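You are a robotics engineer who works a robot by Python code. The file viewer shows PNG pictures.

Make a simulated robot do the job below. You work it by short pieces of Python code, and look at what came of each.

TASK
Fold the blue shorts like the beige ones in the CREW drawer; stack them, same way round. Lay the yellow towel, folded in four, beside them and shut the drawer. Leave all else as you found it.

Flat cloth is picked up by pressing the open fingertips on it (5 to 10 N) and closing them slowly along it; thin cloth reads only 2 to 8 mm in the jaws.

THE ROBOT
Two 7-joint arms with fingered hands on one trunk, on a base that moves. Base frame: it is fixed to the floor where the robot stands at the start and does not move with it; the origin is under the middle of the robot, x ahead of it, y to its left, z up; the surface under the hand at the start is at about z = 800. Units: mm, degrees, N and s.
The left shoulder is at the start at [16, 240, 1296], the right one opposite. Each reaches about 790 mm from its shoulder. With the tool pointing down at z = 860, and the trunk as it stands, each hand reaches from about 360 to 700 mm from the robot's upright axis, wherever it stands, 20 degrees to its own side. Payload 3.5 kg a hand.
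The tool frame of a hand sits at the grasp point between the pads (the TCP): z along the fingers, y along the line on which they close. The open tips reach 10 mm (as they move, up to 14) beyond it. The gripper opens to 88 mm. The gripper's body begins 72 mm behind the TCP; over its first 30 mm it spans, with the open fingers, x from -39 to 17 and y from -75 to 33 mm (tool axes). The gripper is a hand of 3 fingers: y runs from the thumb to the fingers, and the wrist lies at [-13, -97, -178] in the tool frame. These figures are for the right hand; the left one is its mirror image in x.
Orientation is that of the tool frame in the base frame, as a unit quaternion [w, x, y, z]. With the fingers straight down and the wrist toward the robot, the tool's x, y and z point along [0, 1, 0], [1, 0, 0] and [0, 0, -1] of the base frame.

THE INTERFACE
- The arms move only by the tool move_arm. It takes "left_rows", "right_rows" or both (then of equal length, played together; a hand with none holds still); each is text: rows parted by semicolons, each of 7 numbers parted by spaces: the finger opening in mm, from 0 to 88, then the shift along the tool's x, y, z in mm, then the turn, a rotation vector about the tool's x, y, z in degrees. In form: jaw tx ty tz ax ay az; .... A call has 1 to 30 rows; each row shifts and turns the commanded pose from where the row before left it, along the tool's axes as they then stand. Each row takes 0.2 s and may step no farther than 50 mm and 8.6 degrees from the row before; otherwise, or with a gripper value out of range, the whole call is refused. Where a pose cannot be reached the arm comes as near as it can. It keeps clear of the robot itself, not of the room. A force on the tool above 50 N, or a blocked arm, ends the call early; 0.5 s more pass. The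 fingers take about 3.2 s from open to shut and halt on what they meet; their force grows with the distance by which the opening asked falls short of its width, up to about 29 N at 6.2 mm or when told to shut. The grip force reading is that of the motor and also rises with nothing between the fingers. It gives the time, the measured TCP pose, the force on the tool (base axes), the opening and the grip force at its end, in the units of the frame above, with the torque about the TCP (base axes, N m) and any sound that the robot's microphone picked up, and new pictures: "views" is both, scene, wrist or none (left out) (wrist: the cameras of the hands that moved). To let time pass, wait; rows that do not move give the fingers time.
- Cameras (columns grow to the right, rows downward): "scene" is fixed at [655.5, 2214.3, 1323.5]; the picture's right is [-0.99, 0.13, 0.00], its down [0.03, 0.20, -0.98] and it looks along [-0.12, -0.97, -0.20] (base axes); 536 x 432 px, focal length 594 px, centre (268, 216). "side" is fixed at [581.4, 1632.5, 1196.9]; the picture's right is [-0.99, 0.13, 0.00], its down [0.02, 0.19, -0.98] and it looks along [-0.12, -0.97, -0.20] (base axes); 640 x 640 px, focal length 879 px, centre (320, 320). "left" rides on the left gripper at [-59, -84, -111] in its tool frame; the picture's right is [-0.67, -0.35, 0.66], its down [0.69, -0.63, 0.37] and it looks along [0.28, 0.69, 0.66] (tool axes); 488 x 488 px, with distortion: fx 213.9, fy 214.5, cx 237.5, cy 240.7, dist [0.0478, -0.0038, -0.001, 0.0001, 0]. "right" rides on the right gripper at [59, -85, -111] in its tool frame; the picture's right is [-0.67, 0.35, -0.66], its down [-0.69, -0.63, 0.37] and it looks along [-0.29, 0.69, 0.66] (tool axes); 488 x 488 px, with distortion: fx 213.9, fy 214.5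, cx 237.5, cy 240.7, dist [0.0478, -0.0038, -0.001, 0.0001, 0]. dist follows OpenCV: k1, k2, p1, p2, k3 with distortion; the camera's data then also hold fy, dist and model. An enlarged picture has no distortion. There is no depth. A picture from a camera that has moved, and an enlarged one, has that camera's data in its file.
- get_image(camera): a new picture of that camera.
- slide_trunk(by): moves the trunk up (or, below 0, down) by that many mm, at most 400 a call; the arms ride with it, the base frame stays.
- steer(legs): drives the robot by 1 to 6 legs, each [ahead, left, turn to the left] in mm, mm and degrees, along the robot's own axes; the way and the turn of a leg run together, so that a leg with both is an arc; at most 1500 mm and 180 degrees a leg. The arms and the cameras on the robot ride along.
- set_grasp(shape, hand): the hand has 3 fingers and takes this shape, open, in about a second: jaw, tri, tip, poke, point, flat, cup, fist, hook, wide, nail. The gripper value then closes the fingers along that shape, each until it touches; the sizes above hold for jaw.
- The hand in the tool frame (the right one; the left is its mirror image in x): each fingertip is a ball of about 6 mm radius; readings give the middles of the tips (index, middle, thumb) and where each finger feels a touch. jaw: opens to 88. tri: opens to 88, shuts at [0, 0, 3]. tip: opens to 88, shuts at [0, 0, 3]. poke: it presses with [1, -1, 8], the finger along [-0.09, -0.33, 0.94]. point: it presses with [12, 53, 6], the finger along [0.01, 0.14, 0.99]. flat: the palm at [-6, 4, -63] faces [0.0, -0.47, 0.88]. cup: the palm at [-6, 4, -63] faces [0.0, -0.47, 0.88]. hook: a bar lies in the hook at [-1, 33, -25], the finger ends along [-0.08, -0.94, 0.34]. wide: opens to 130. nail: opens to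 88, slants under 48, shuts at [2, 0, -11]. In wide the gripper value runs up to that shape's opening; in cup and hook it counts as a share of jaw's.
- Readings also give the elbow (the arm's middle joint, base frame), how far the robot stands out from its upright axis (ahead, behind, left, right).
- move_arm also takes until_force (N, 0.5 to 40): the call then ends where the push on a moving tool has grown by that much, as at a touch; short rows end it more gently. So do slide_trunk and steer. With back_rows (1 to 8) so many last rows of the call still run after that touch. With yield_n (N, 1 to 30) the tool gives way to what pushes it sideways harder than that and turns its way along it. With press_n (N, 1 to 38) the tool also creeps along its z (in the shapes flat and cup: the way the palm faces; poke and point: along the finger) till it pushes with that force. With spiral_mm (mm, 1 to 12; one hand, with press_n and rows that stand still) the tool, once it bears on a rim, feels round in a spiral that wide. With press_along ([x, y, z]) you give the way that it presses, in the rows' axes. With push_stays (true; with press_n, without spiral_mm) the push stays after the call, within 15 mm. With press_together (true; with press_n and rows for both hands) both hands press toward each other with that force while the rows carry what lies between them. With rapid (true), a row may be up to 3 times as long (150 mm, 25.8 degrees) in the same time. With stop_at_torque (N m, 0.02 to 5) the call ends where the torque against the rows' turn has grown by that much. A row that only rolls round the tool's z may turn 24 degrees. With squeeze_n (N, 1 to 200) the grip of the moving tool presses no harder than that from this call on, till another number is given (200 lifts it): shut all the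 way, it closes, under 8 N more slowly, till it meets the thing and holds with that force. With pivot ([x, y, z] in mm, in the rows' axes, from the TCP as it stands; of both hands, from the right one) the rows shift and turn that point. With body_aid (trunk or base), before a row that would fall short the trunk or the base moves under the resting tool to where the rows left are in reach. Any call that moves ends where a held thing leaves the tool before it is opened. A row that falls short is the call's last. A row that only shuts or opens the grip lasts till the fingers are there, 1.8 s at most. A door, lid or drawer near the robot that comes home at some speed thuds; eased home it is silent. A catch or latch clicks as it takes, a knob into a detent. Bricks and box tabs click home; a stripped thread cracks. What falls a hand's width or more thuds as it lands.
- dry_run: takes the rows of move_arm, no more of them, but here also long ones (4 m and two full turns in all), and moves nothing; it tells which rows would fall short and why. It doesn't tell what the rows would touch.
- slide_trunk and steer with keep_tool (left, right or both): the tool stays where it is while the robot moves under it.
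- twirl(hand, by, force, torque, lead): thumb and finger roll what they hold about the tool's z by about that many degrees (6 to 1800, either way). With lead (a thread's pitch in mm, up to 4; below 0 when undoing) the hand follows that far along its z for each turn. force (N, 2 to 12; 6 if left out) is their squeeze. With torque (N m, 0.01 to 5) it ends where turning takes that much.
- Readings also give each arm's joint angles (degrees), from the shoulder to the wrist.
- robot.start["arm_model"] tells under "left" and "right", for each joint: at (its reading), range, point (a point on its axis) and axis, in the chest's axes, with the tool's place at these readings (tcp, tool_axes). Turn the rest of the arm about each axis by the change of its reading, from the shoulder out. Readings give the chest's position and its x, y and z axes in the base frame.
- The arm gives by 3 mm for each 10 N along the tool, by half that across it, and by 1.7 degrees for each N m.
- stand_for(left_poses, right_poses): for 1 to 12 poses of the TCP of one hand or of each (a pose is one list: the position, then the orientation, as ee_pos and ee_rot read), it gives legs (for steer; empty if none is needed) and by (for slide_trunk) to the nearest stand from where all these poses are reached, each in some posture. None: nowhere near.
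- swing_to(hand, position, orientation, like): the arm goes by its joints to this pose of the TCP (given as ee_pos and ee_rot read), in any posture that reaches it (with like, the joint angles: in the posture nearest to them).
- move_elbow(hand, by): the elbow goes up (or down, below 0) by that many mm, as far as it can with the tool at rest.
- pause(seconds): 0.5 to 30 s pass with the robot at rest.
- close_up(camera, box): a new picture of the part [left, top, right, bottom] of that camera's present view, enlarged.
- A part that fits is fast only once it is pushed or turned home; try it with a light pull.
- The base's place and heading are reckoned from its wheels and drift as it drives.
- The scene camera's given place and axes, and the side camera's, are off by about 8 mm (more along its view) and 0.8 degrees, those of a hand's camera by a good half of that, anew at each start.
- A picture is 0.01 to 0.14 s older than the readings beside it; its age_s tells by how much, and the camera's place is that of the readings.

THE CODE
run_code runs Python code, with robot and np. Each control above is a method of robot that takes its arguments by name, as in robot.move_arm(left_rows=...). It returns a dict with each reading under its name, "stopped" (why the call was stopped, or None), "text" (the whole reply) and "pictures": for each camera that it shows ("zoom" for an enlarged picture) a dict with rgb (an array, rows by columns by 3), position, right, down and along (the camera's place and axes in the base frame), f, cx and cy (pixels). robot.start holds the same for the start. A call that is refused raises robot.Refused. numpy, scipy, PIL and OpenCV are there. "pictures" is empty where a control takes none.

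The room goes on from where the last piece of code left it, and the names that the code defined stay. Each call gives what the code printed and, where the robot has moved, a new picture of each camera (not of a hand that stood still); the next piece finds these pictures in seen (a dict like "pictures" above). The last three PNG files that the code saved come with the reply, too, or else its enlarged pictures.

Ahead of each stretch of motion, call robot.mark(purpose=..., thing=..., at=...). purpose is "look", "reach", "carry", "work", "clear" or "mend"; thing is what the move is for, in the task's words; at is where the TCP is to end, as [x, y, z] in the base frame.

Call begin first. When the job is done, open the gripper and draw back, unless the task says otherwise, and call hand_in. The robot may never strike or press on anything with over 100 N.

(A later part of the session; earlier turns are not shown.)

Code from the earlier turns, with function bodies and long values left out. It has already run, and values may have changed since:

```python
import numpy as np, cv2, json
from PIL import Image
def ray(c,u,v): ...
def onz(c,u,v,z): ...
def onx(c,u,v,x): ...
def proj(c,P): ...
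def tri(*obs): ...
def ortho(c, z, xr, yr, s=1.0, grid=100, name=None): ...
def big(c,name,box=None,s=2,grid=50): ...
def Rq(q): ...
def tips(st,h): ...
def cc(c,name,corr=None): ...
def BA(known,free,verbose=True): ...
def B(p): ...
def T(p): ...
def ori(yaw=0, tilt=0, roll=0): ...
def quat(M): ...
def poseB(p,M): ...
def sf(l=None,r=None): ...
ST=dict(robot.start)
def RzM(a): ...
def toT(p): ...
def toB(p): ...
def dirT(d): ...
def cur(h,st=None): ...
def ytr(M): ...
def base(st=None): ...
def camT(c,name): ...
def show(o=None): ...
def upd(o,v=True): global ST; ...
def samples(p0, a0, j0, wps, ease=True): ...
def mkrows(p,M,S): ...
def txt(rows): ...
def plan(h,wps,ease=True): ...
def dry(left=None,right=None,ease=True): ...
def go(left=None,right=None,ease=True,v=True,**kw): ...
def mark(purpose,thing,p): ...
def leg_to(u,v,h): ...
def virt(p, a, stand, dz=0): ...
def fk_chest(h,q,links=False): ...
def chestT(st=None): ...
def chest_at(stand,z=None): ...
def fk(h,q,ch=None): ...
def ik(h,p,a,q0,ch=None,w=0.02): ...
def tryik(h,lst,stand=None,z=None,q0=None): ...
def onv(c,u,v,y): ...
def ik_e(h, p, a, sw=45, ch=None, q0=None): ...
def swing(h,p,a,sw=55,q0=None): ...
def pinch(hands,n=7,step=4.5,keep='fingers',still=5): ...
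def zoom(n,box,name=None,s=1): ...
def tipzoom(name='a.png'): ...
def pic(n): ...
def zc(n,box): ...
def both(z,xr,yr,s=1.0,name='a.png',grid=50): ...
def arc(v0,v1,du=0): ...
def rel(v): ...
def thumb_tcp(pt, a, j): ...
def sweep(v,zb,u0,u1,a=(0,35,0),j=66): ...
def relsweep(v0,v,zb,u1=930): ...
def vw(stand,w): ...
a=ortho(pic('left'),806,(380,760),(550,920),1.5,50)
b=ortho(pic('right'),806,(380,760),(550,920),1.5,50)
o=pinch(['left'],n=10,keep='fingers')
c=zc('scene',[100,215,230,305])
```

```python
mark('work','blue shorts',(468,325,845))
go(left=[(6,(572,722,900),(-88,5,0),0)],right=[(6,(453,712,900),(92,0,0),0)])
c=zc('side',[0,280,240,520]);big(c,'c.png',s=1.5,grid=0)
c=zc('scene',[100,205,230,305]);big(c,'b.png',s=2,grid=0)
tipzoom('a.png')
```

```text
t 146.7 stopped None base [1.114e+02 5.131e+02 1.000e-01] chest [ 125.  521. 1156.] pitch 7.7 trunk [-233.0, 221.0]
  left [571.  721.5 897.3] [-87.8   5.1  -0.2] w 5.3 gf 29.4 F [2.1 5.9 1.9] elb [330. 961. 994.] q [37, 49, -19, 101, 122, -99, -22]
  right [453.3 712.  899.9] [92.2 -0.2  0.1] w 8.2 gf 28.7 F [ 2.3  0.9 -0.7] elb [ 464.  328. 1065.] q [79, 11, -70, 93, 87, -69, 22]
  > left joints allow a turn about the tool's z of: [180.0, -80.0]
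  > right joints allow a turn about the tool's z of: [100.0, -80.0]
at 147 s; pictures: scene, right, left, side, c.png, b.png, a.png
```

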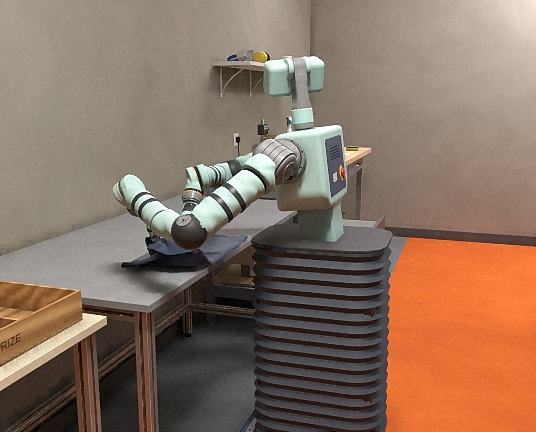

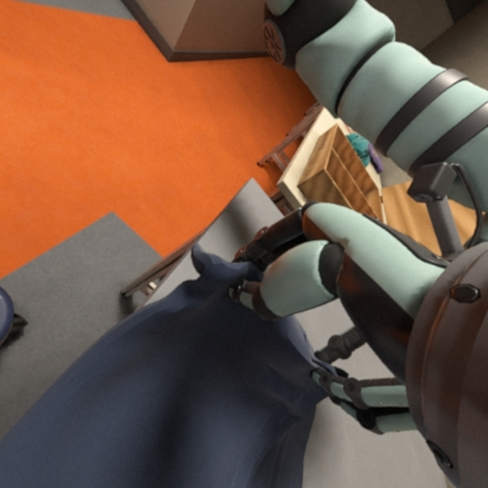

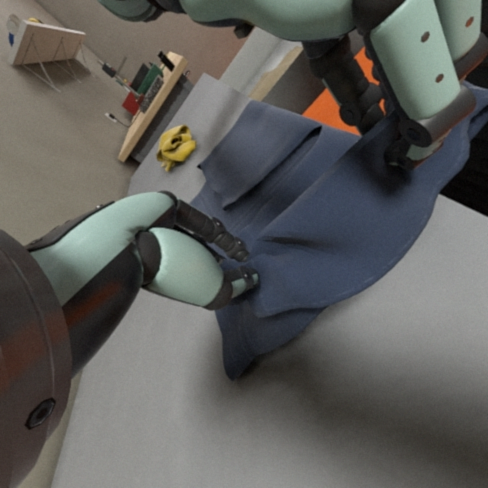

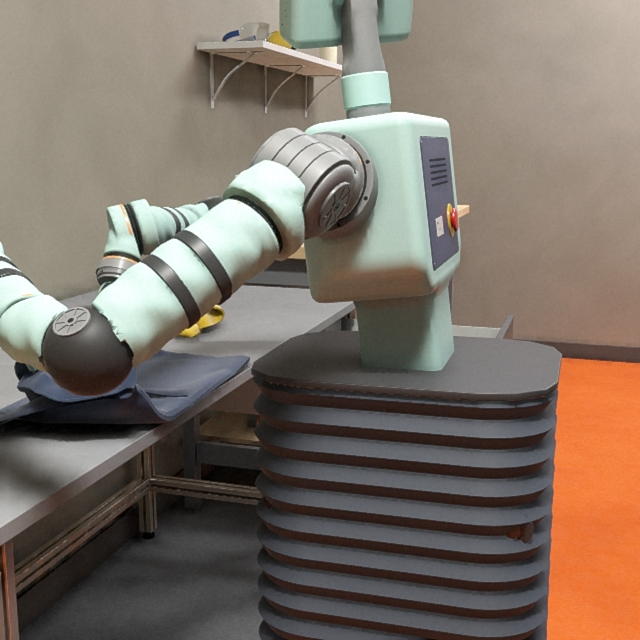

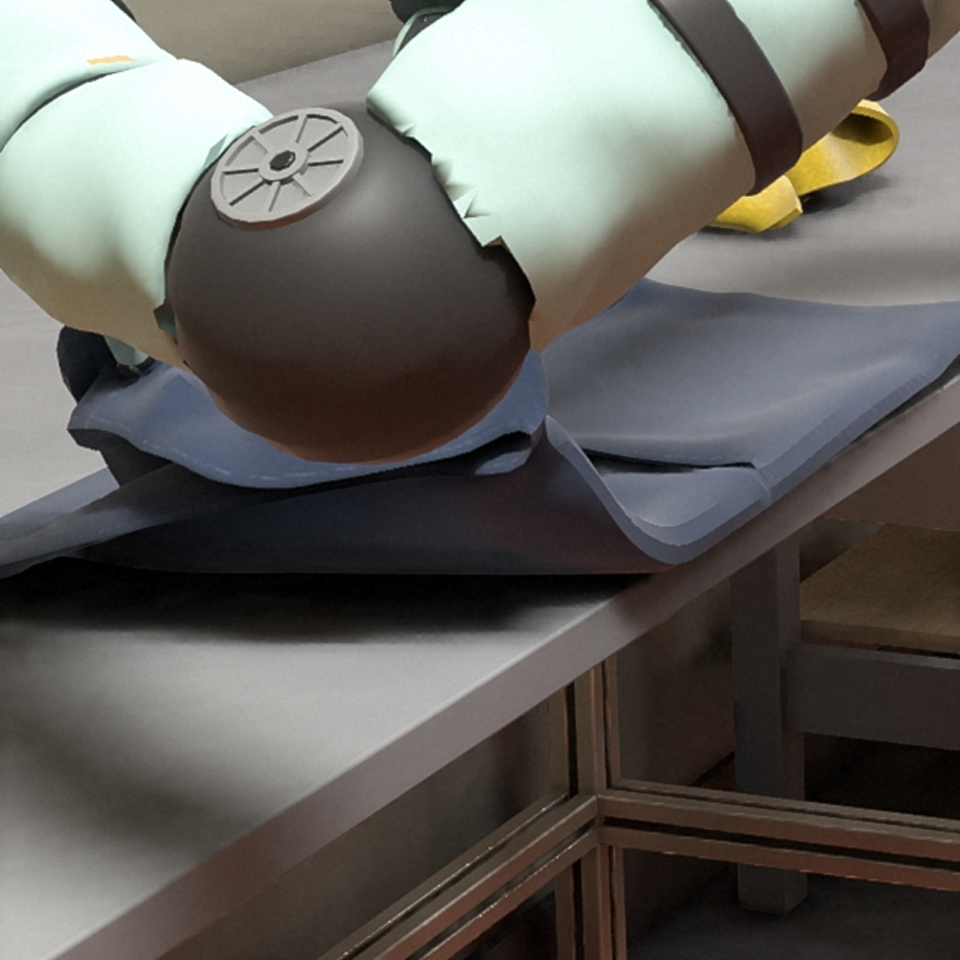

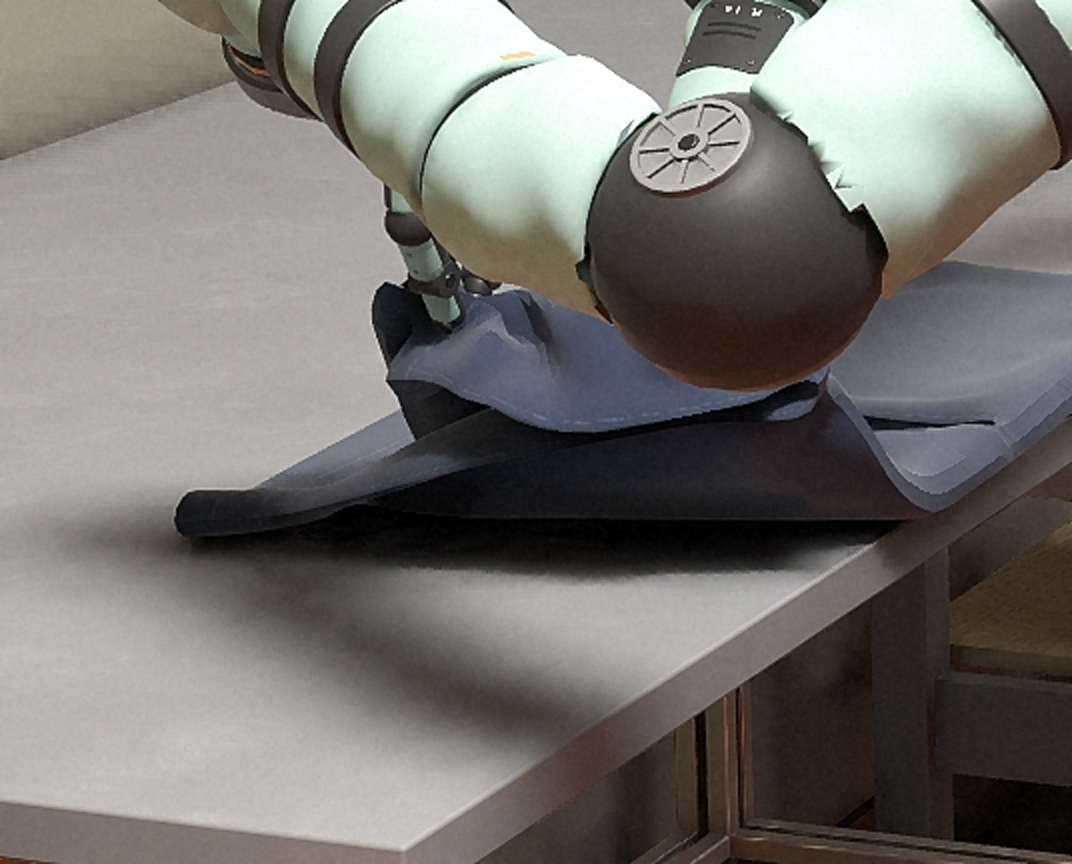

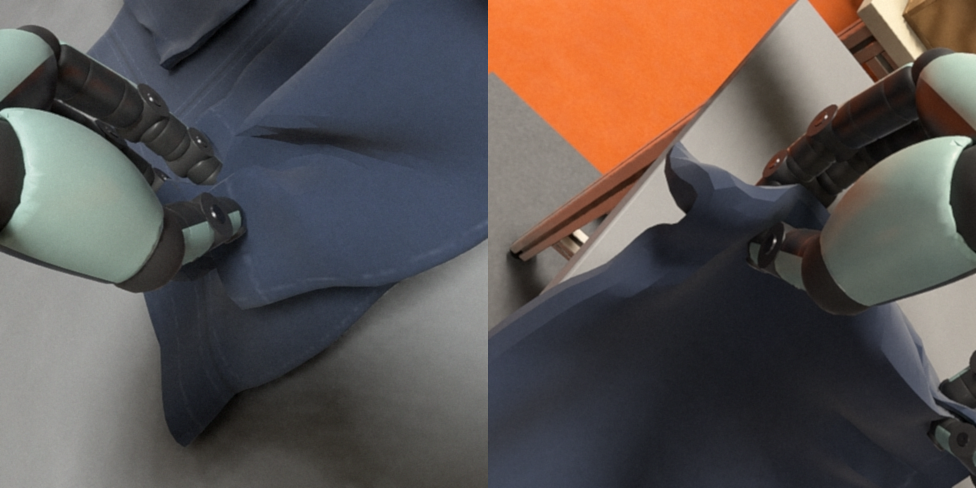

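```python
wl=[(5,(578,640,988),(-88,4,0),0),(4,(585,535,1016),(-88,0,0),0),(4,(592,420,982),(-88,-4,0),0),(4,(597,345,905),(-88,-8,0),0),(4,(599,316,848),(-88,-10,0),0)]
wr=[(5,(457,630,975),(92,0,0),0),(4,(460,530,998),(92,2,0),0),(4,(464,425,965),(92,5,0),0),(4,(467,355,900),(92,8,0),0),(4,(468,328,852),(92,10,0),0)]
o=dry(left=wl,right=wr)
if 'every row is in reach' in o['text']:
    go(left=wl,right=wr)
    a=ortho(pic('left'),815,(380,760),(180,660),1.2,50);b=ortho(pic('right'),815,(380,760),(180,660),1.2,50)
    Image.fromarray(np.hstack([a,b])).save('a.png')
    c=zc('side',[20,280,260,520]);big(c,'c.png',s=1.5,grid=0)
    c=zc('scene',[120,195,260,295]);big(c,'b.png',s=2,grid=0)
```

```text
left 21 max step 31.8 1.2
right 21 max step 29.1 0.8
every row is in reach
left fingertips at the last pose, as now bent (base frame): [[667.0, 31.0, 842.0], [684.0, 29.0, 845.0], [675.0, 43.0, 848.0]]
right fingertips at the last pose, as now bent (base frame): [[560.0, 114.0, 850.0], [574.0, 114.0, 850.0], [563.0, 99.0, 850.0]]
t 151.3 stopped None base [1.114e+02 5.131e+02 1.000e-01] chest [ 125.  516. 1157.] pitch 7.6 trunk [-233.0, 221.0]
  left [598.5 313.2 847. ] [-88.2 -10.3   0.2] w 5.0 gf 29.1 F [-4.6  7.8  4.4] elb [ 431.  603. 1083.] q [86, -10, -62, 33, 101, -72, -16]
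  right [467.4 324.5 851.4] [91.5  9.9 -0.1] w 5.9 gf 29.0 F [ 8.5 -0.8 -1. ] elb [ 272.    9. 1063.] q [29, 72, -40, 119, 123, -60, -44]
  > left joints allow a turn about the tool's z of: [0.0, -60.0]
  > right joints allow a turn about the tool's z of: [150.0, -80.0]
at 151 s; pictures: scene, right, left, side, a.png, c.png, b.png
```

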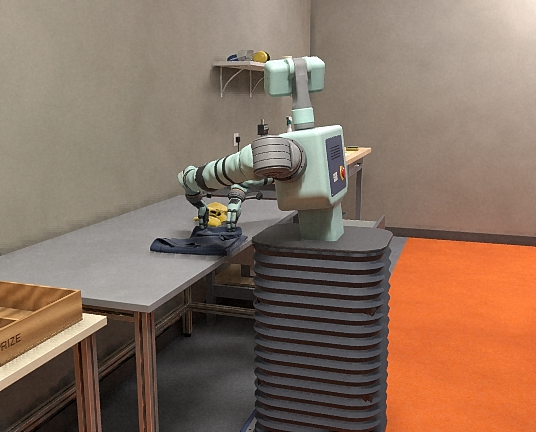

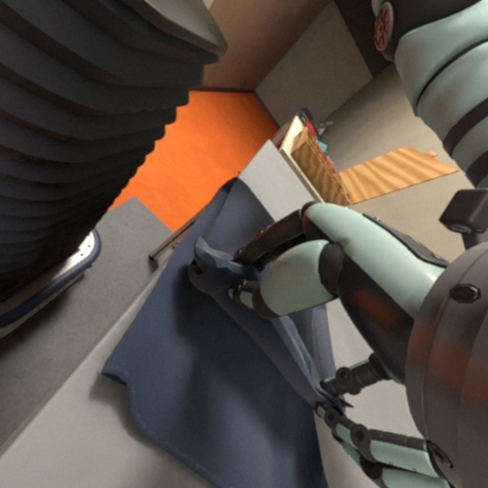

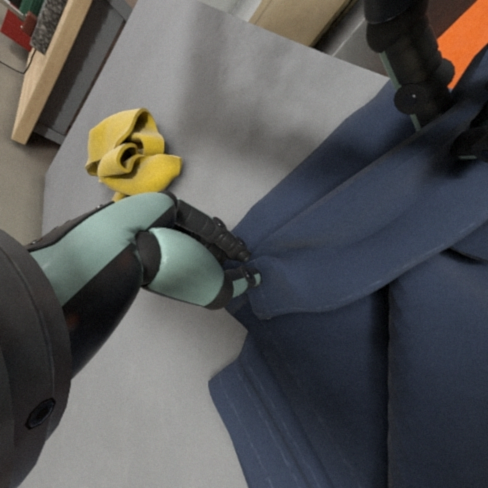

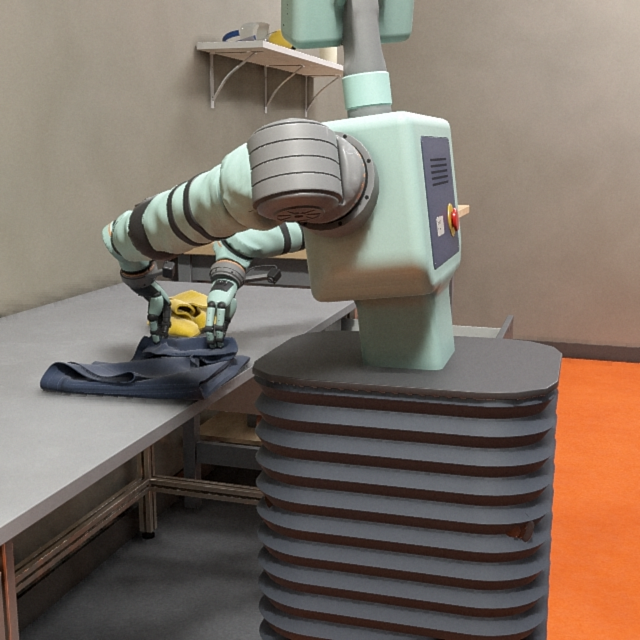

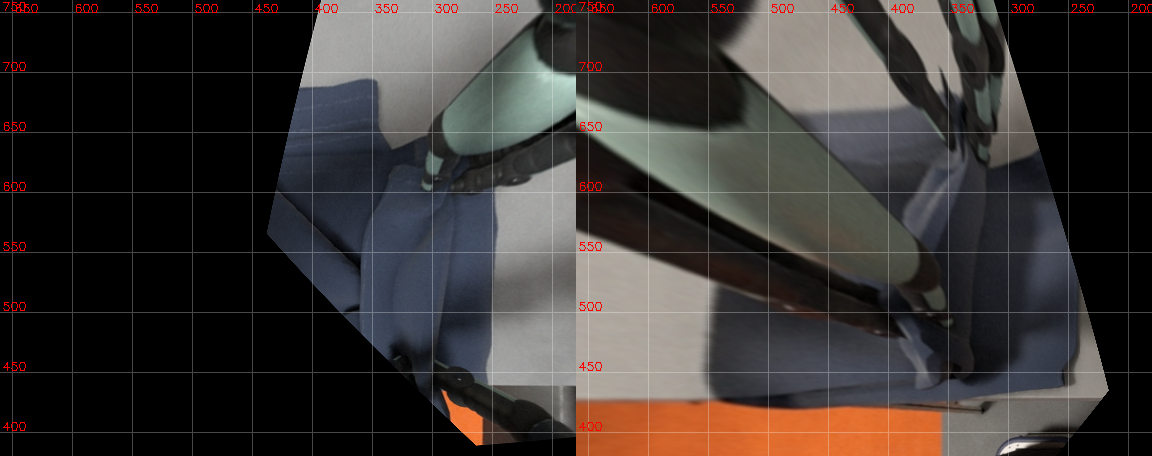

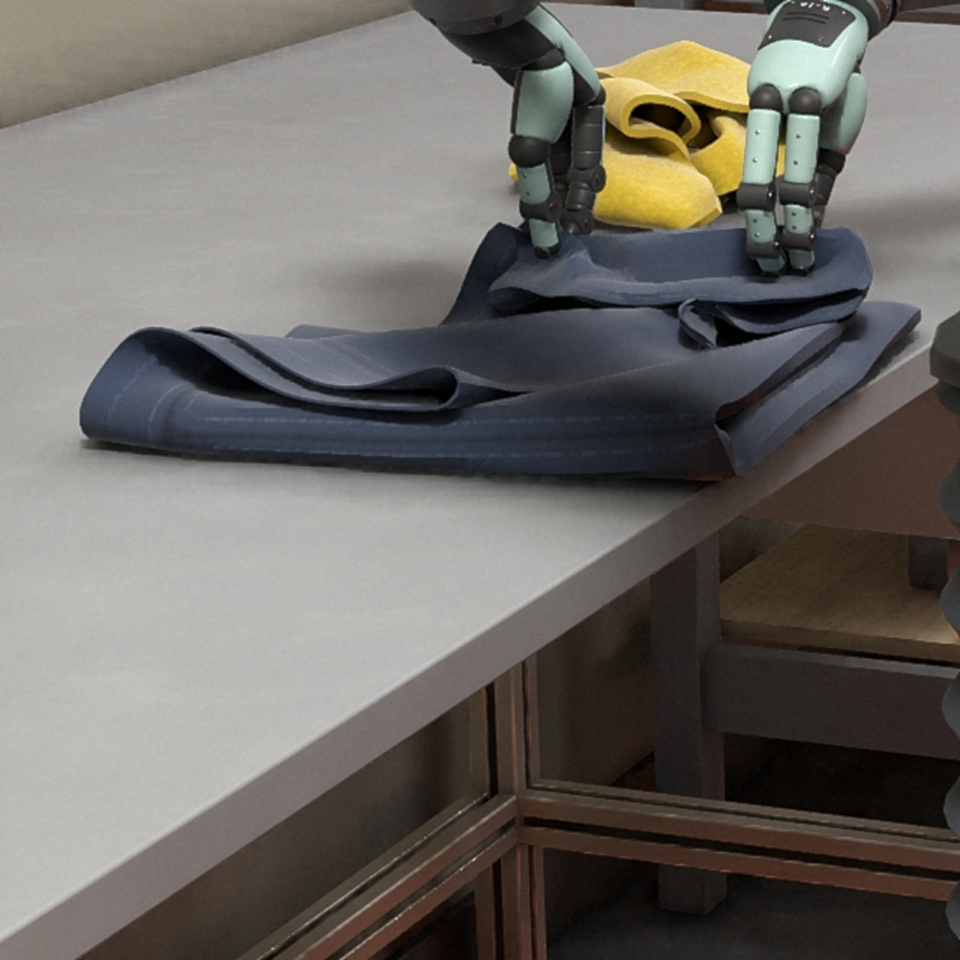

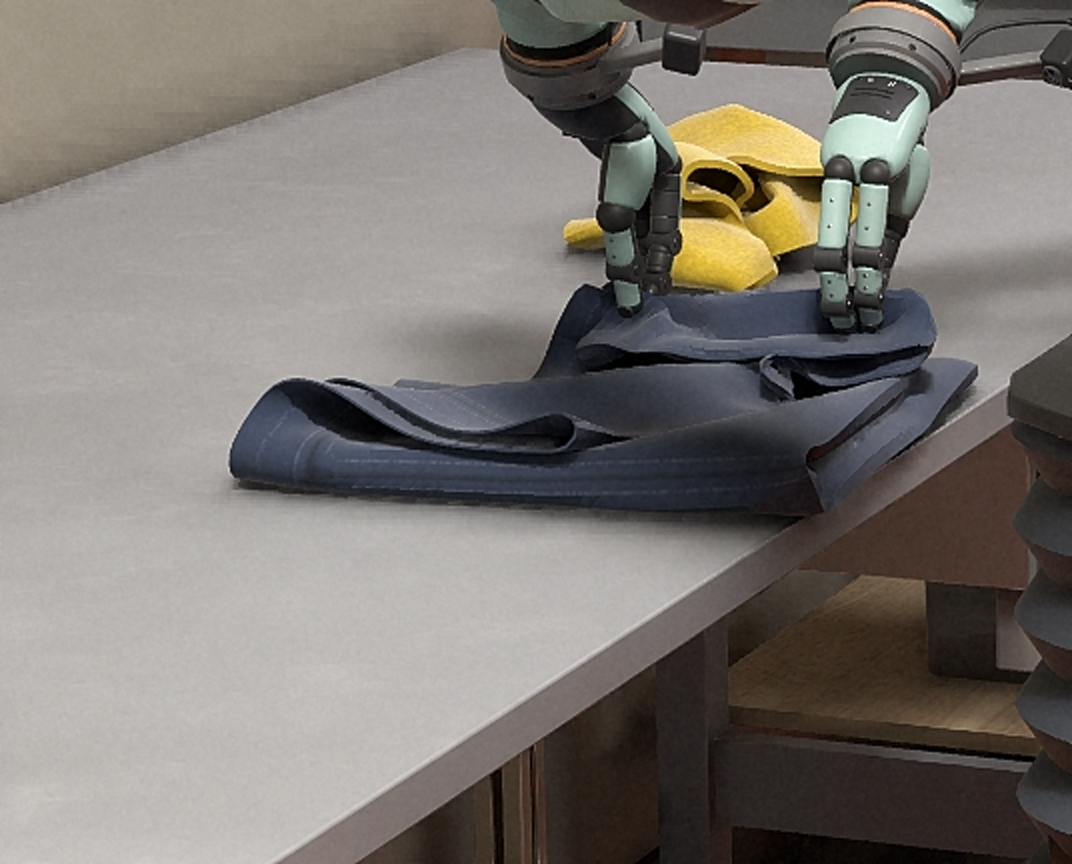

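```python
def fing_tcp(pt,a,j):
    return np.array(pt,float)-ori(*a)@np.array([0,(j/2+5.8),3.0])
aL=(-88,35,0);aR=(92,-22,0)
wl=[(4,(595,306,830),(-88,-6,0),0),(4,(594,310,831),(-88,2,0),28),(5,thumb_tcp((588,375,836),(-88,24,0),66),(-88,24,0),66),(3,thumb_tcp((582,388,822),aL,66),aL,66),(2,thumb_tcp((582,376,819),aL,66),aL,66),(8,thumb_tcp((584,255,815),aL,66),aL,66),(4,thumb_tcp((584,262,870),aL,66),aL,66)]
wr=[(4,(470,320,840),(92,8,0),0),(4,(468,324,842),(92,2,0),28),(5,fing_tcp((462,382,848),(92,-14,0),66),(92,-14,0),66),(3,fing_tcp((460,398,834),aR,66),aR,66),(2,fing_tcp((460,385,830),aR,66),aR,66),(8,fing_tcp((462,258,826),aR,66),aR,66),(4,fing_tcp((462,255,880),aR,66),aR,66)]
o=dry(left=wl,right=wr)
cs=zc('side',[20,280,260,520]);cn=zc('scene',[120,195,260,295])
print('waist tip',tri((cs,457/1.5,388/1.5),(cn,573/2,433/2)), onz(cs,457/1.5,388/1.5,835), onz(cn,573/2,433/2,835))
big(pic('left'),'a.png',s=2,grid=0);big(pic('right'),'b.png',s=2,grid=0)
```

```text
left 30 max step 20.9 4.9
right 30 max step 21.5 3.6
every row is in reach
left fingertips at the last pose, as now bent (base frame): [[621.0, -38.0, 899.0], [635.0, -41.0, 898.0], [628.0, -26.0, 892.0]]
right fingertips at the last pose, as now bent (base frame): [[511.0, 18.0, 892.0], [525.0, 18.0, 889.0], [517.0, 6.0, 897.0]]
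waist tip (array([533. , 514.7, 832.9]), [0.9, 0.9]) [531.03493453 518.52298162 835.        ] [527.58231772 525.60083644 835.        ]
at 151 s; pictures: scene, side, a.png, b.png
```

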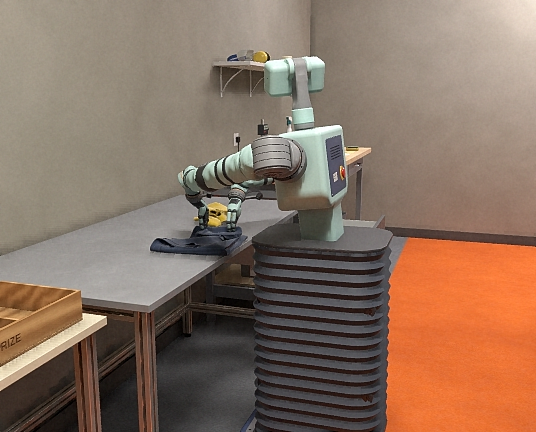

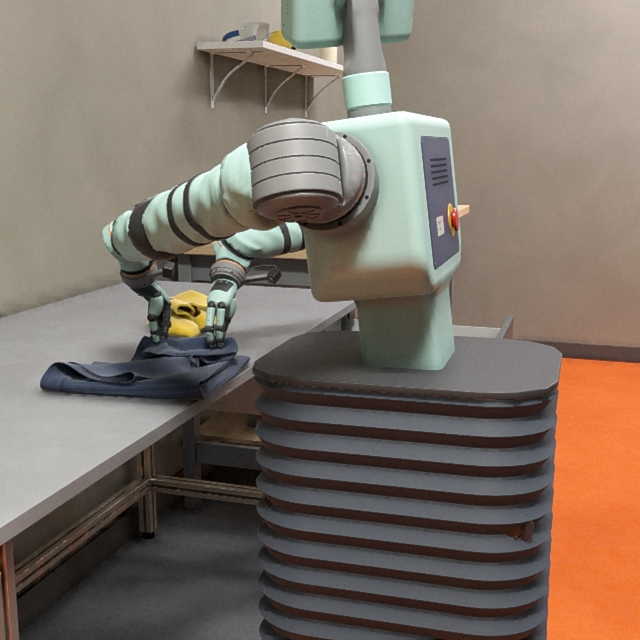

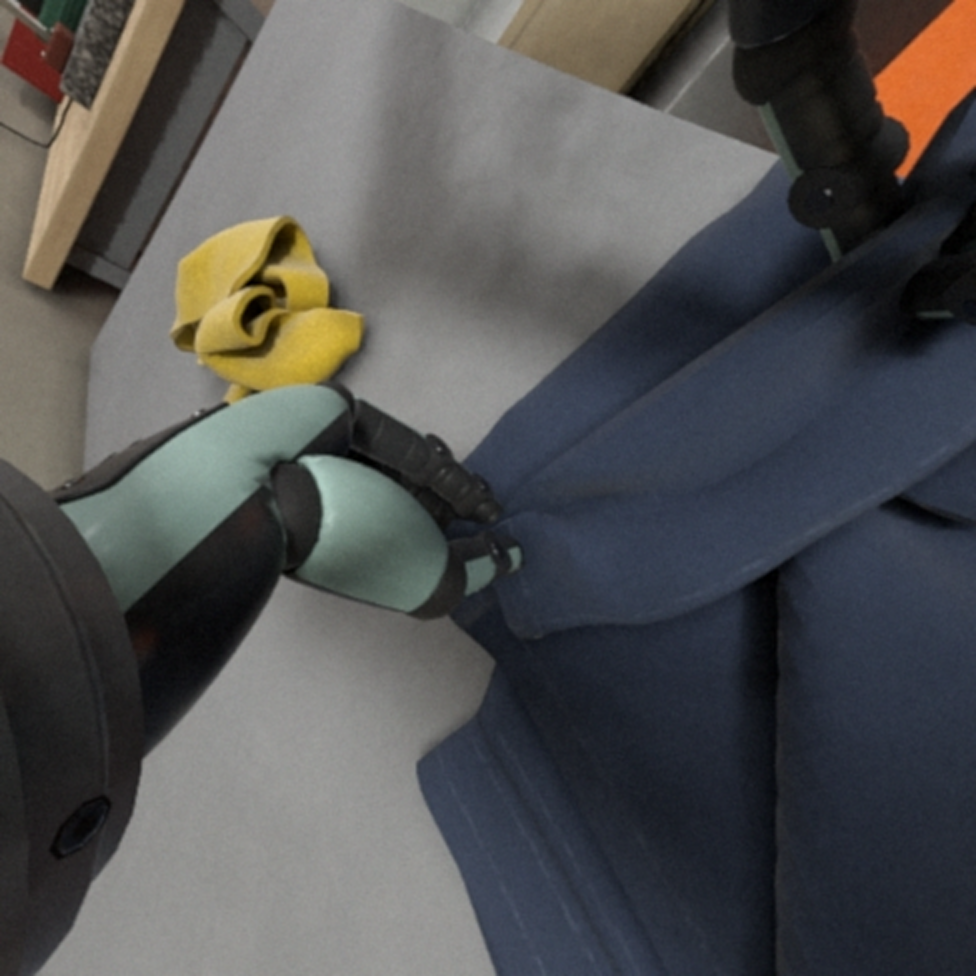

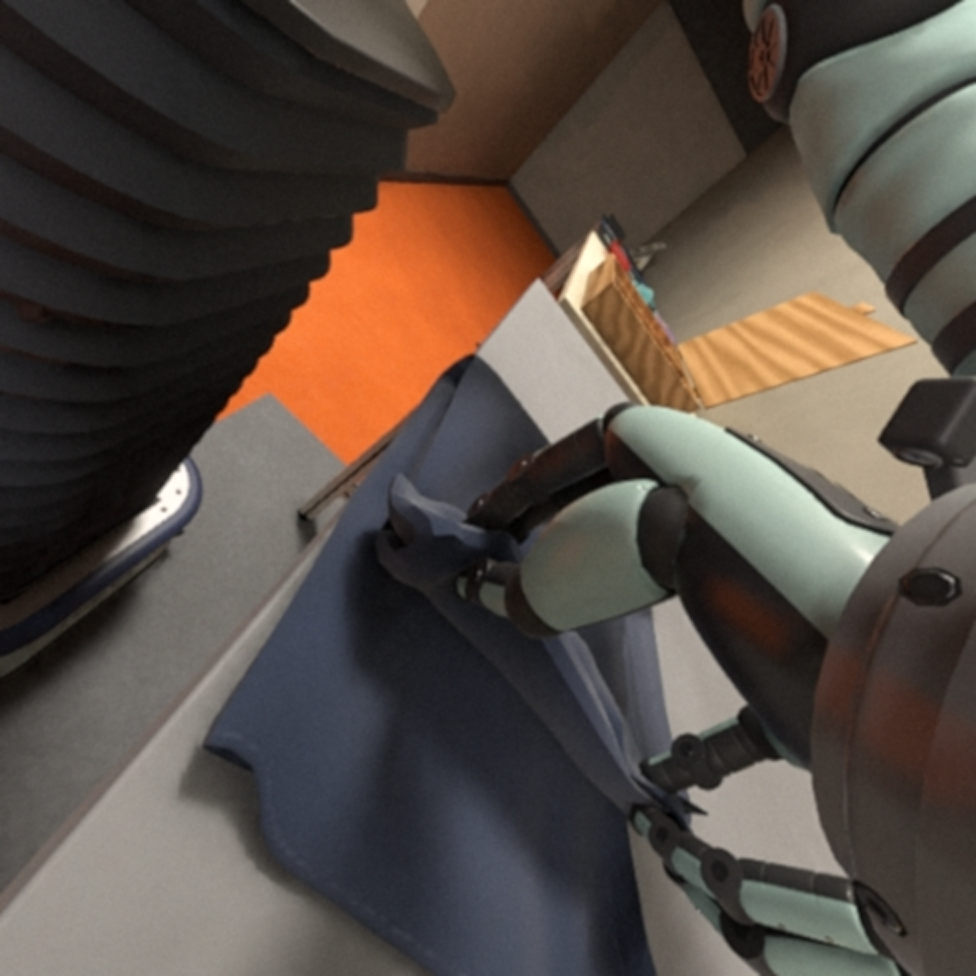

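```python
mark('work','blue shorts',wr[5][1])
go(left=wl,right=wr)
a=ortho(pic('left'),815,(380,760),(160,640),1.2,50);b=ortho(pic('right'),815,(380,760),(160,640),1.2,50)
Image.fromarray(np.hstack([a,b])).save('a.png')
cs=zc('side',[20,280,270,460]);big(cs,'c.png',s=1.5,grid=0)
cn=zc('scene',[135,205,260,275]);big(cn,'b.png',s=2,grid=0)
```

```text
t 158.5 stopped None base [1.114e+02 5.131e+02 1.000e-01] chest [ 125.  517. 1157.] pitch 7.6 trunk [-233.0, 221.0]
  left [586.3 233.9 895. ] [-88.   35.2   0.2] w 65.7 gf 0.1 F [1.3 5.9 4.2] elb [ 442.  658. 1046.] q [77, -1, -70, 49, 141, -28, -67]
  right [463.3 223.6 896.9] [ 92.4 -21.7   0.2] w 67.3 gf 0.1 F [ 1.4 -0.2 -0.9] elb [ 282.   -3. 1161.] q [49, 88, -52, 127, 117, -79, -20]
  > left joints allow a turn about the tool's z of: [20.0, -40.0]
  > right joints allow a turn about the tool's z of: [50.0, -220.0]
at 158 s; pictures: scene, right, left, side, a.png, c.png, b.png
```

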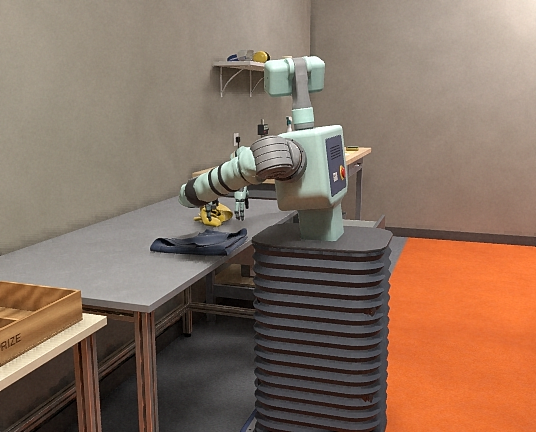

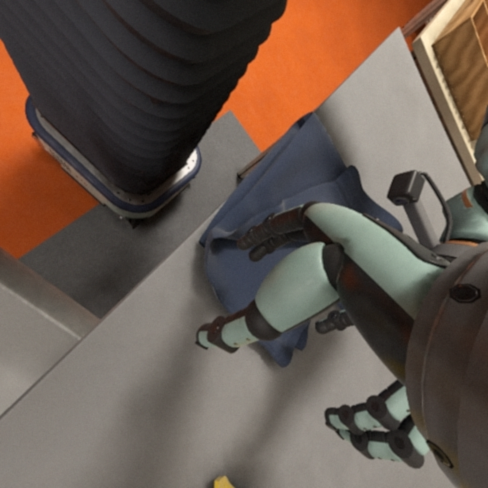

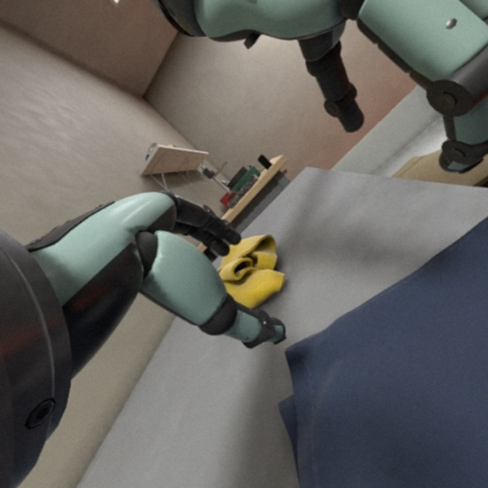

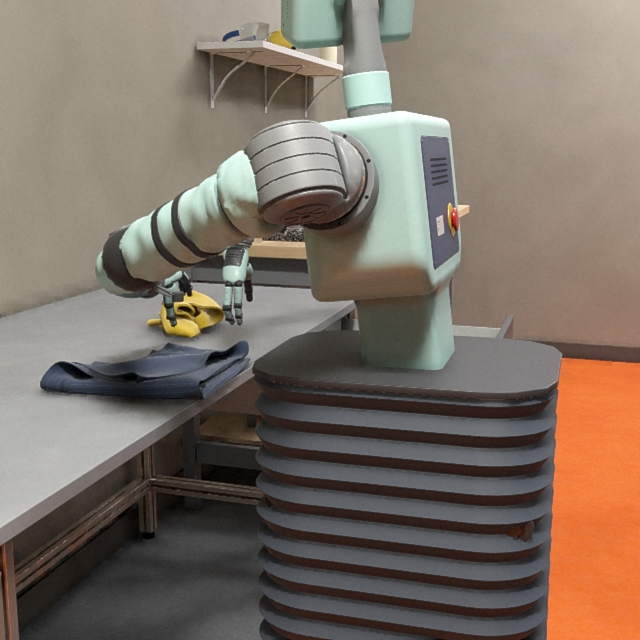

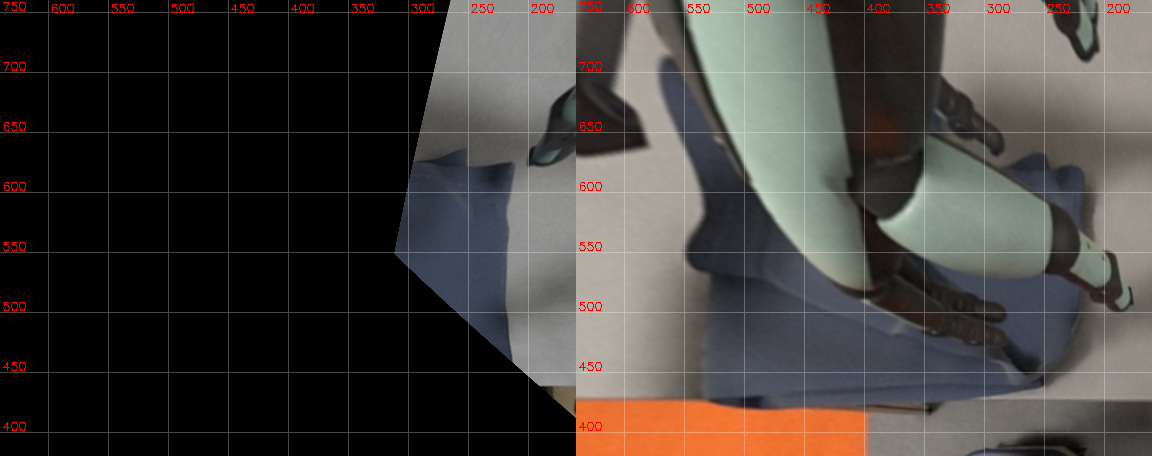

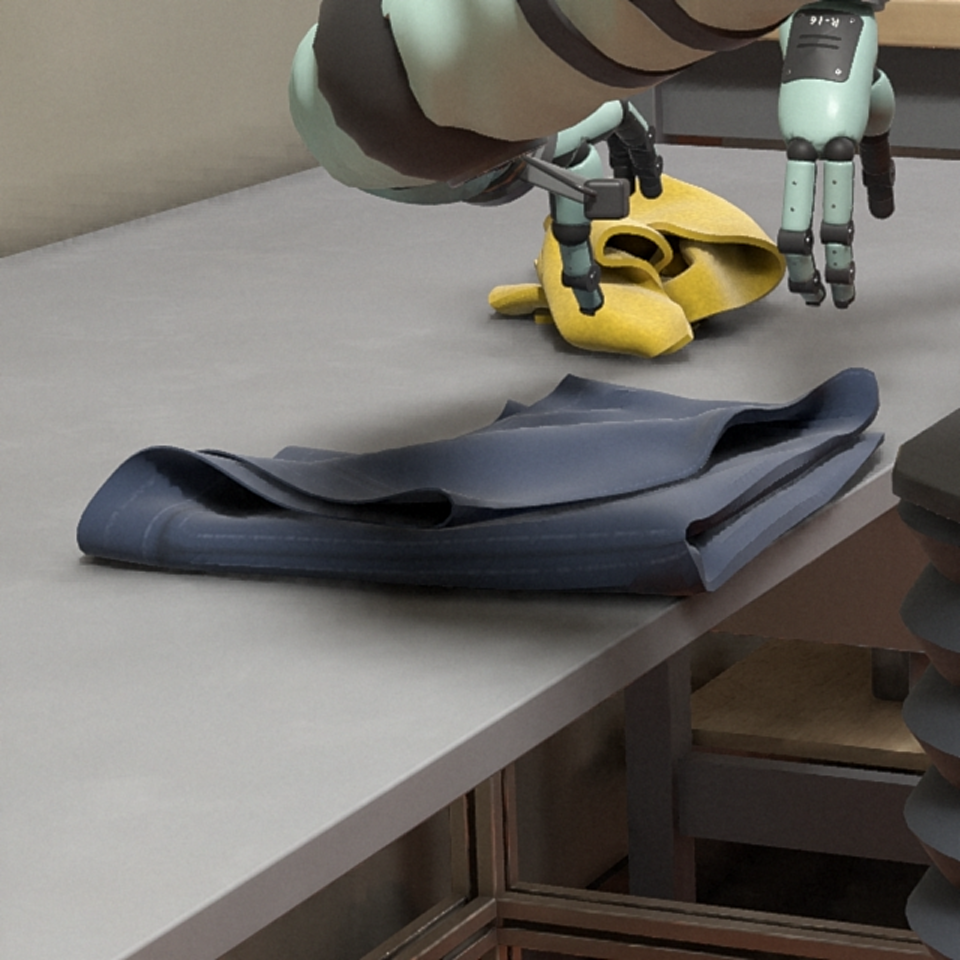

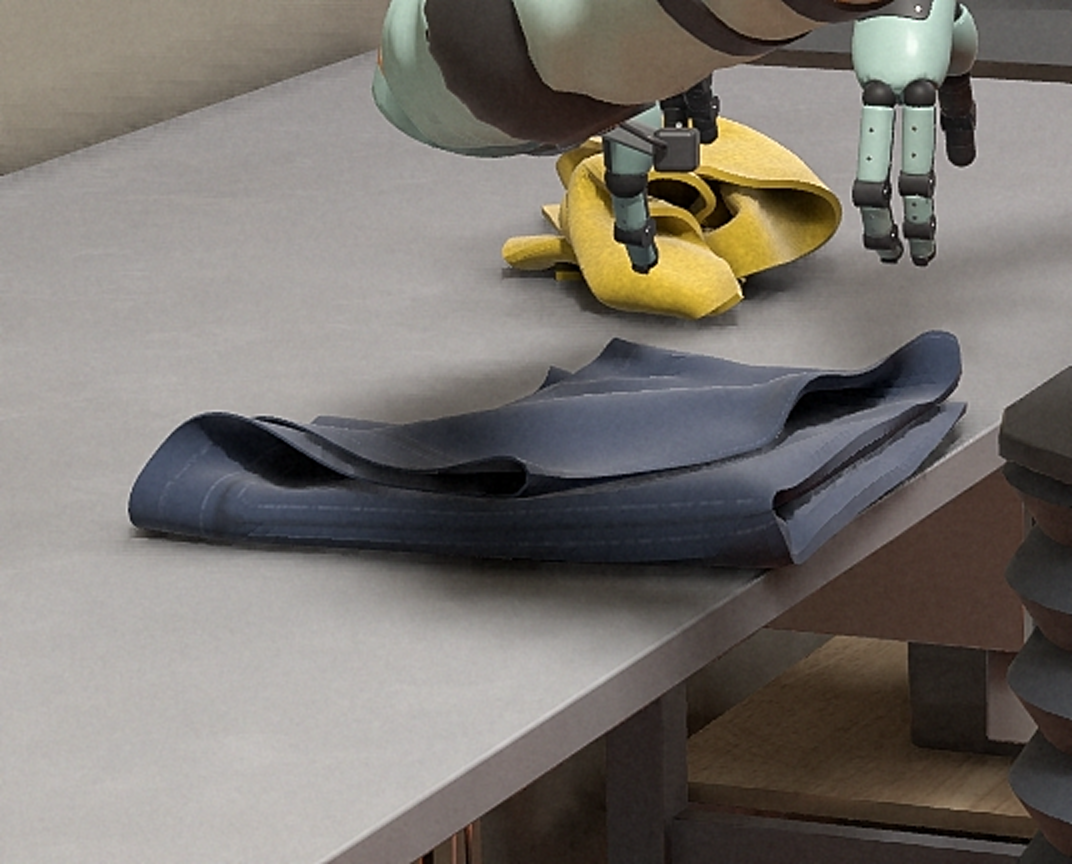

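```python
cr=pic('right')
print(tri((cs,450/1.5,508/1.5),(cr,355,168)), tri((cn,525/2,478/2),(cr,355,168)))
aT=(-80,42,0)
wl=[(6,(570,420,915),(-85,36,0),56),(7,thumb_tcp((548,562,852),aT,50),aT,50)]
wr=[(6,(450,215,905),(50,-12,0),60),(7,(440,240,890),(5,-8,0),56)]
o=dry(left=wl,right=wr)
if 'every row is in reach' in o['text']:
    mark('reach','blue shorts',(556,490,835))
    go(left=wl,right=wr)
    cl=pic('left');cr=pic('right')
    a=ortho(cl,828,(380,760),(160,640),1.2,50);b=ortho(cr,822,(380,760),(160,640),1.2,50)
    Image.fromarray(np.hstack([a,b])).save('a.png')
    big(cl,'b.png',[200,150,488,438],3,20)
    cs=zc('side',[60,320,200,420]);big(cs,'c.png',s=1.5,grid=50)
```

```text
(array([531.6, 511.5, 834.4]), [2.4, 2.4]) (array([531.3, 512.6, 833.1]), [3.3, 3.3])
left 13 max step 38.3 1.4
right 13 max step 6.1 8.6
right hand would fall short: row 12 (row 12: joint 4 at its end (1 is at the shoulder); short by 5.0 mm and 5.0 degrees; another posture of the arm reaches the last pose; with body_aid the robot looks for a place from which the rows are in reach)
left fingertips at the last pose, as now bent (base frame): [[714.0, 235.0, 898.0], [727.0, 231.0, 899.0], [733.0, 290.0, 846.0]]
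right fingertips at the last pose, as now bent (base frame): [[537.0, 28.0, 880.0], [532.0, 13.0, 881.0], [462.0, 49.0, 892.0]]
at 158 s; pictures: scene, side
```

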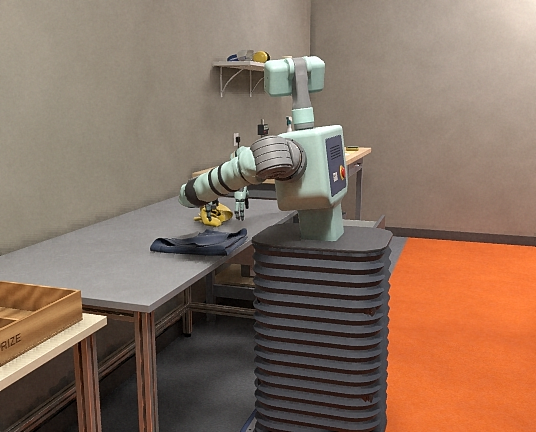

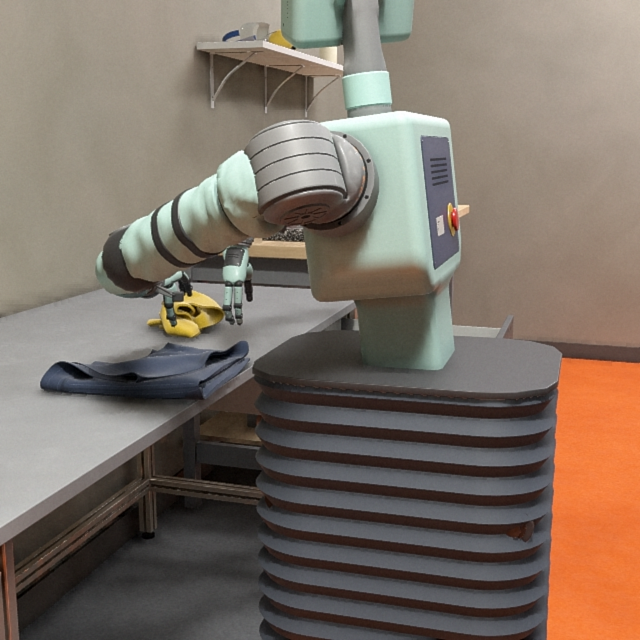

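```python
wr=[(6,(475,200,897),(58,-12,0),60),(7,(490,200,885),(25,-5,0),56)]
o=dry(left=wl,right=wr)
if 'every row is in reach' in o['text']:
    mark('reach','blue shorts',(556,490,835))
    go(left=wl,right=wr)
    cl=pic('left');cr=pic('right')
    a=ortho(cl,828,(380,760),(160,640),1.2,50);b=ortho(cr,822,(380,760),(160,640),1.2,50)
    Image.fromarray(np.hstack([a,b])).save('a.png')
    big(cl,'b.png',[200,150,488,438],3,20)
    cs=zc('side',[60,320,200,420]);big(cs,'c.png',s=1.5,grid=50)
```

```text
left 13 max step 38.3 1.4
right 13 max step 5.8 7.1
every row is in reach
left fingertips at the last pose, as now bent (base frame): [[714.0, 235.0, 898.0], [727.0, 231.0, 899.0], [733.0, 290.0, 846.0]]
right fingertips at the last pose, as now bent (base frame): [[567.0, -16.0, 878.0], [567.0, -31.0, 879.0], [488.0, -22.0, 885.0]]
t 162.1 stopped None base [1.114e+02 5.131e+02 1.000e-01] chest [ 124.  518. 1157.] pitch 7.6 trunk [-233.0, 221.0]
  left [551.4 540.8 874.9] [-79.8  42.   -0.2] w 50.8 gf 0.0 F [1.9 5.3 4.9] elb [345. 947. 993.] q [42, 49, -54, 102, 142, -30, -75]
  right [489.2 200.3 885.4] [25.1 -4.7 -0.1] w 56.1 gf 0.0 F [1.4 1.5 0.6] elb [ 224.  -14. 1200.] q [32, 101, -48, 133, 71, -42, 47]
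  > left joints allow a turn about the tool's z of: [220.0, -80.0]
  > right joints allow a turn about the tool's z of: [70.0, -10.0]
at 162 s; pictures: scene, right, left, side, a.png, b.png, c.png
```

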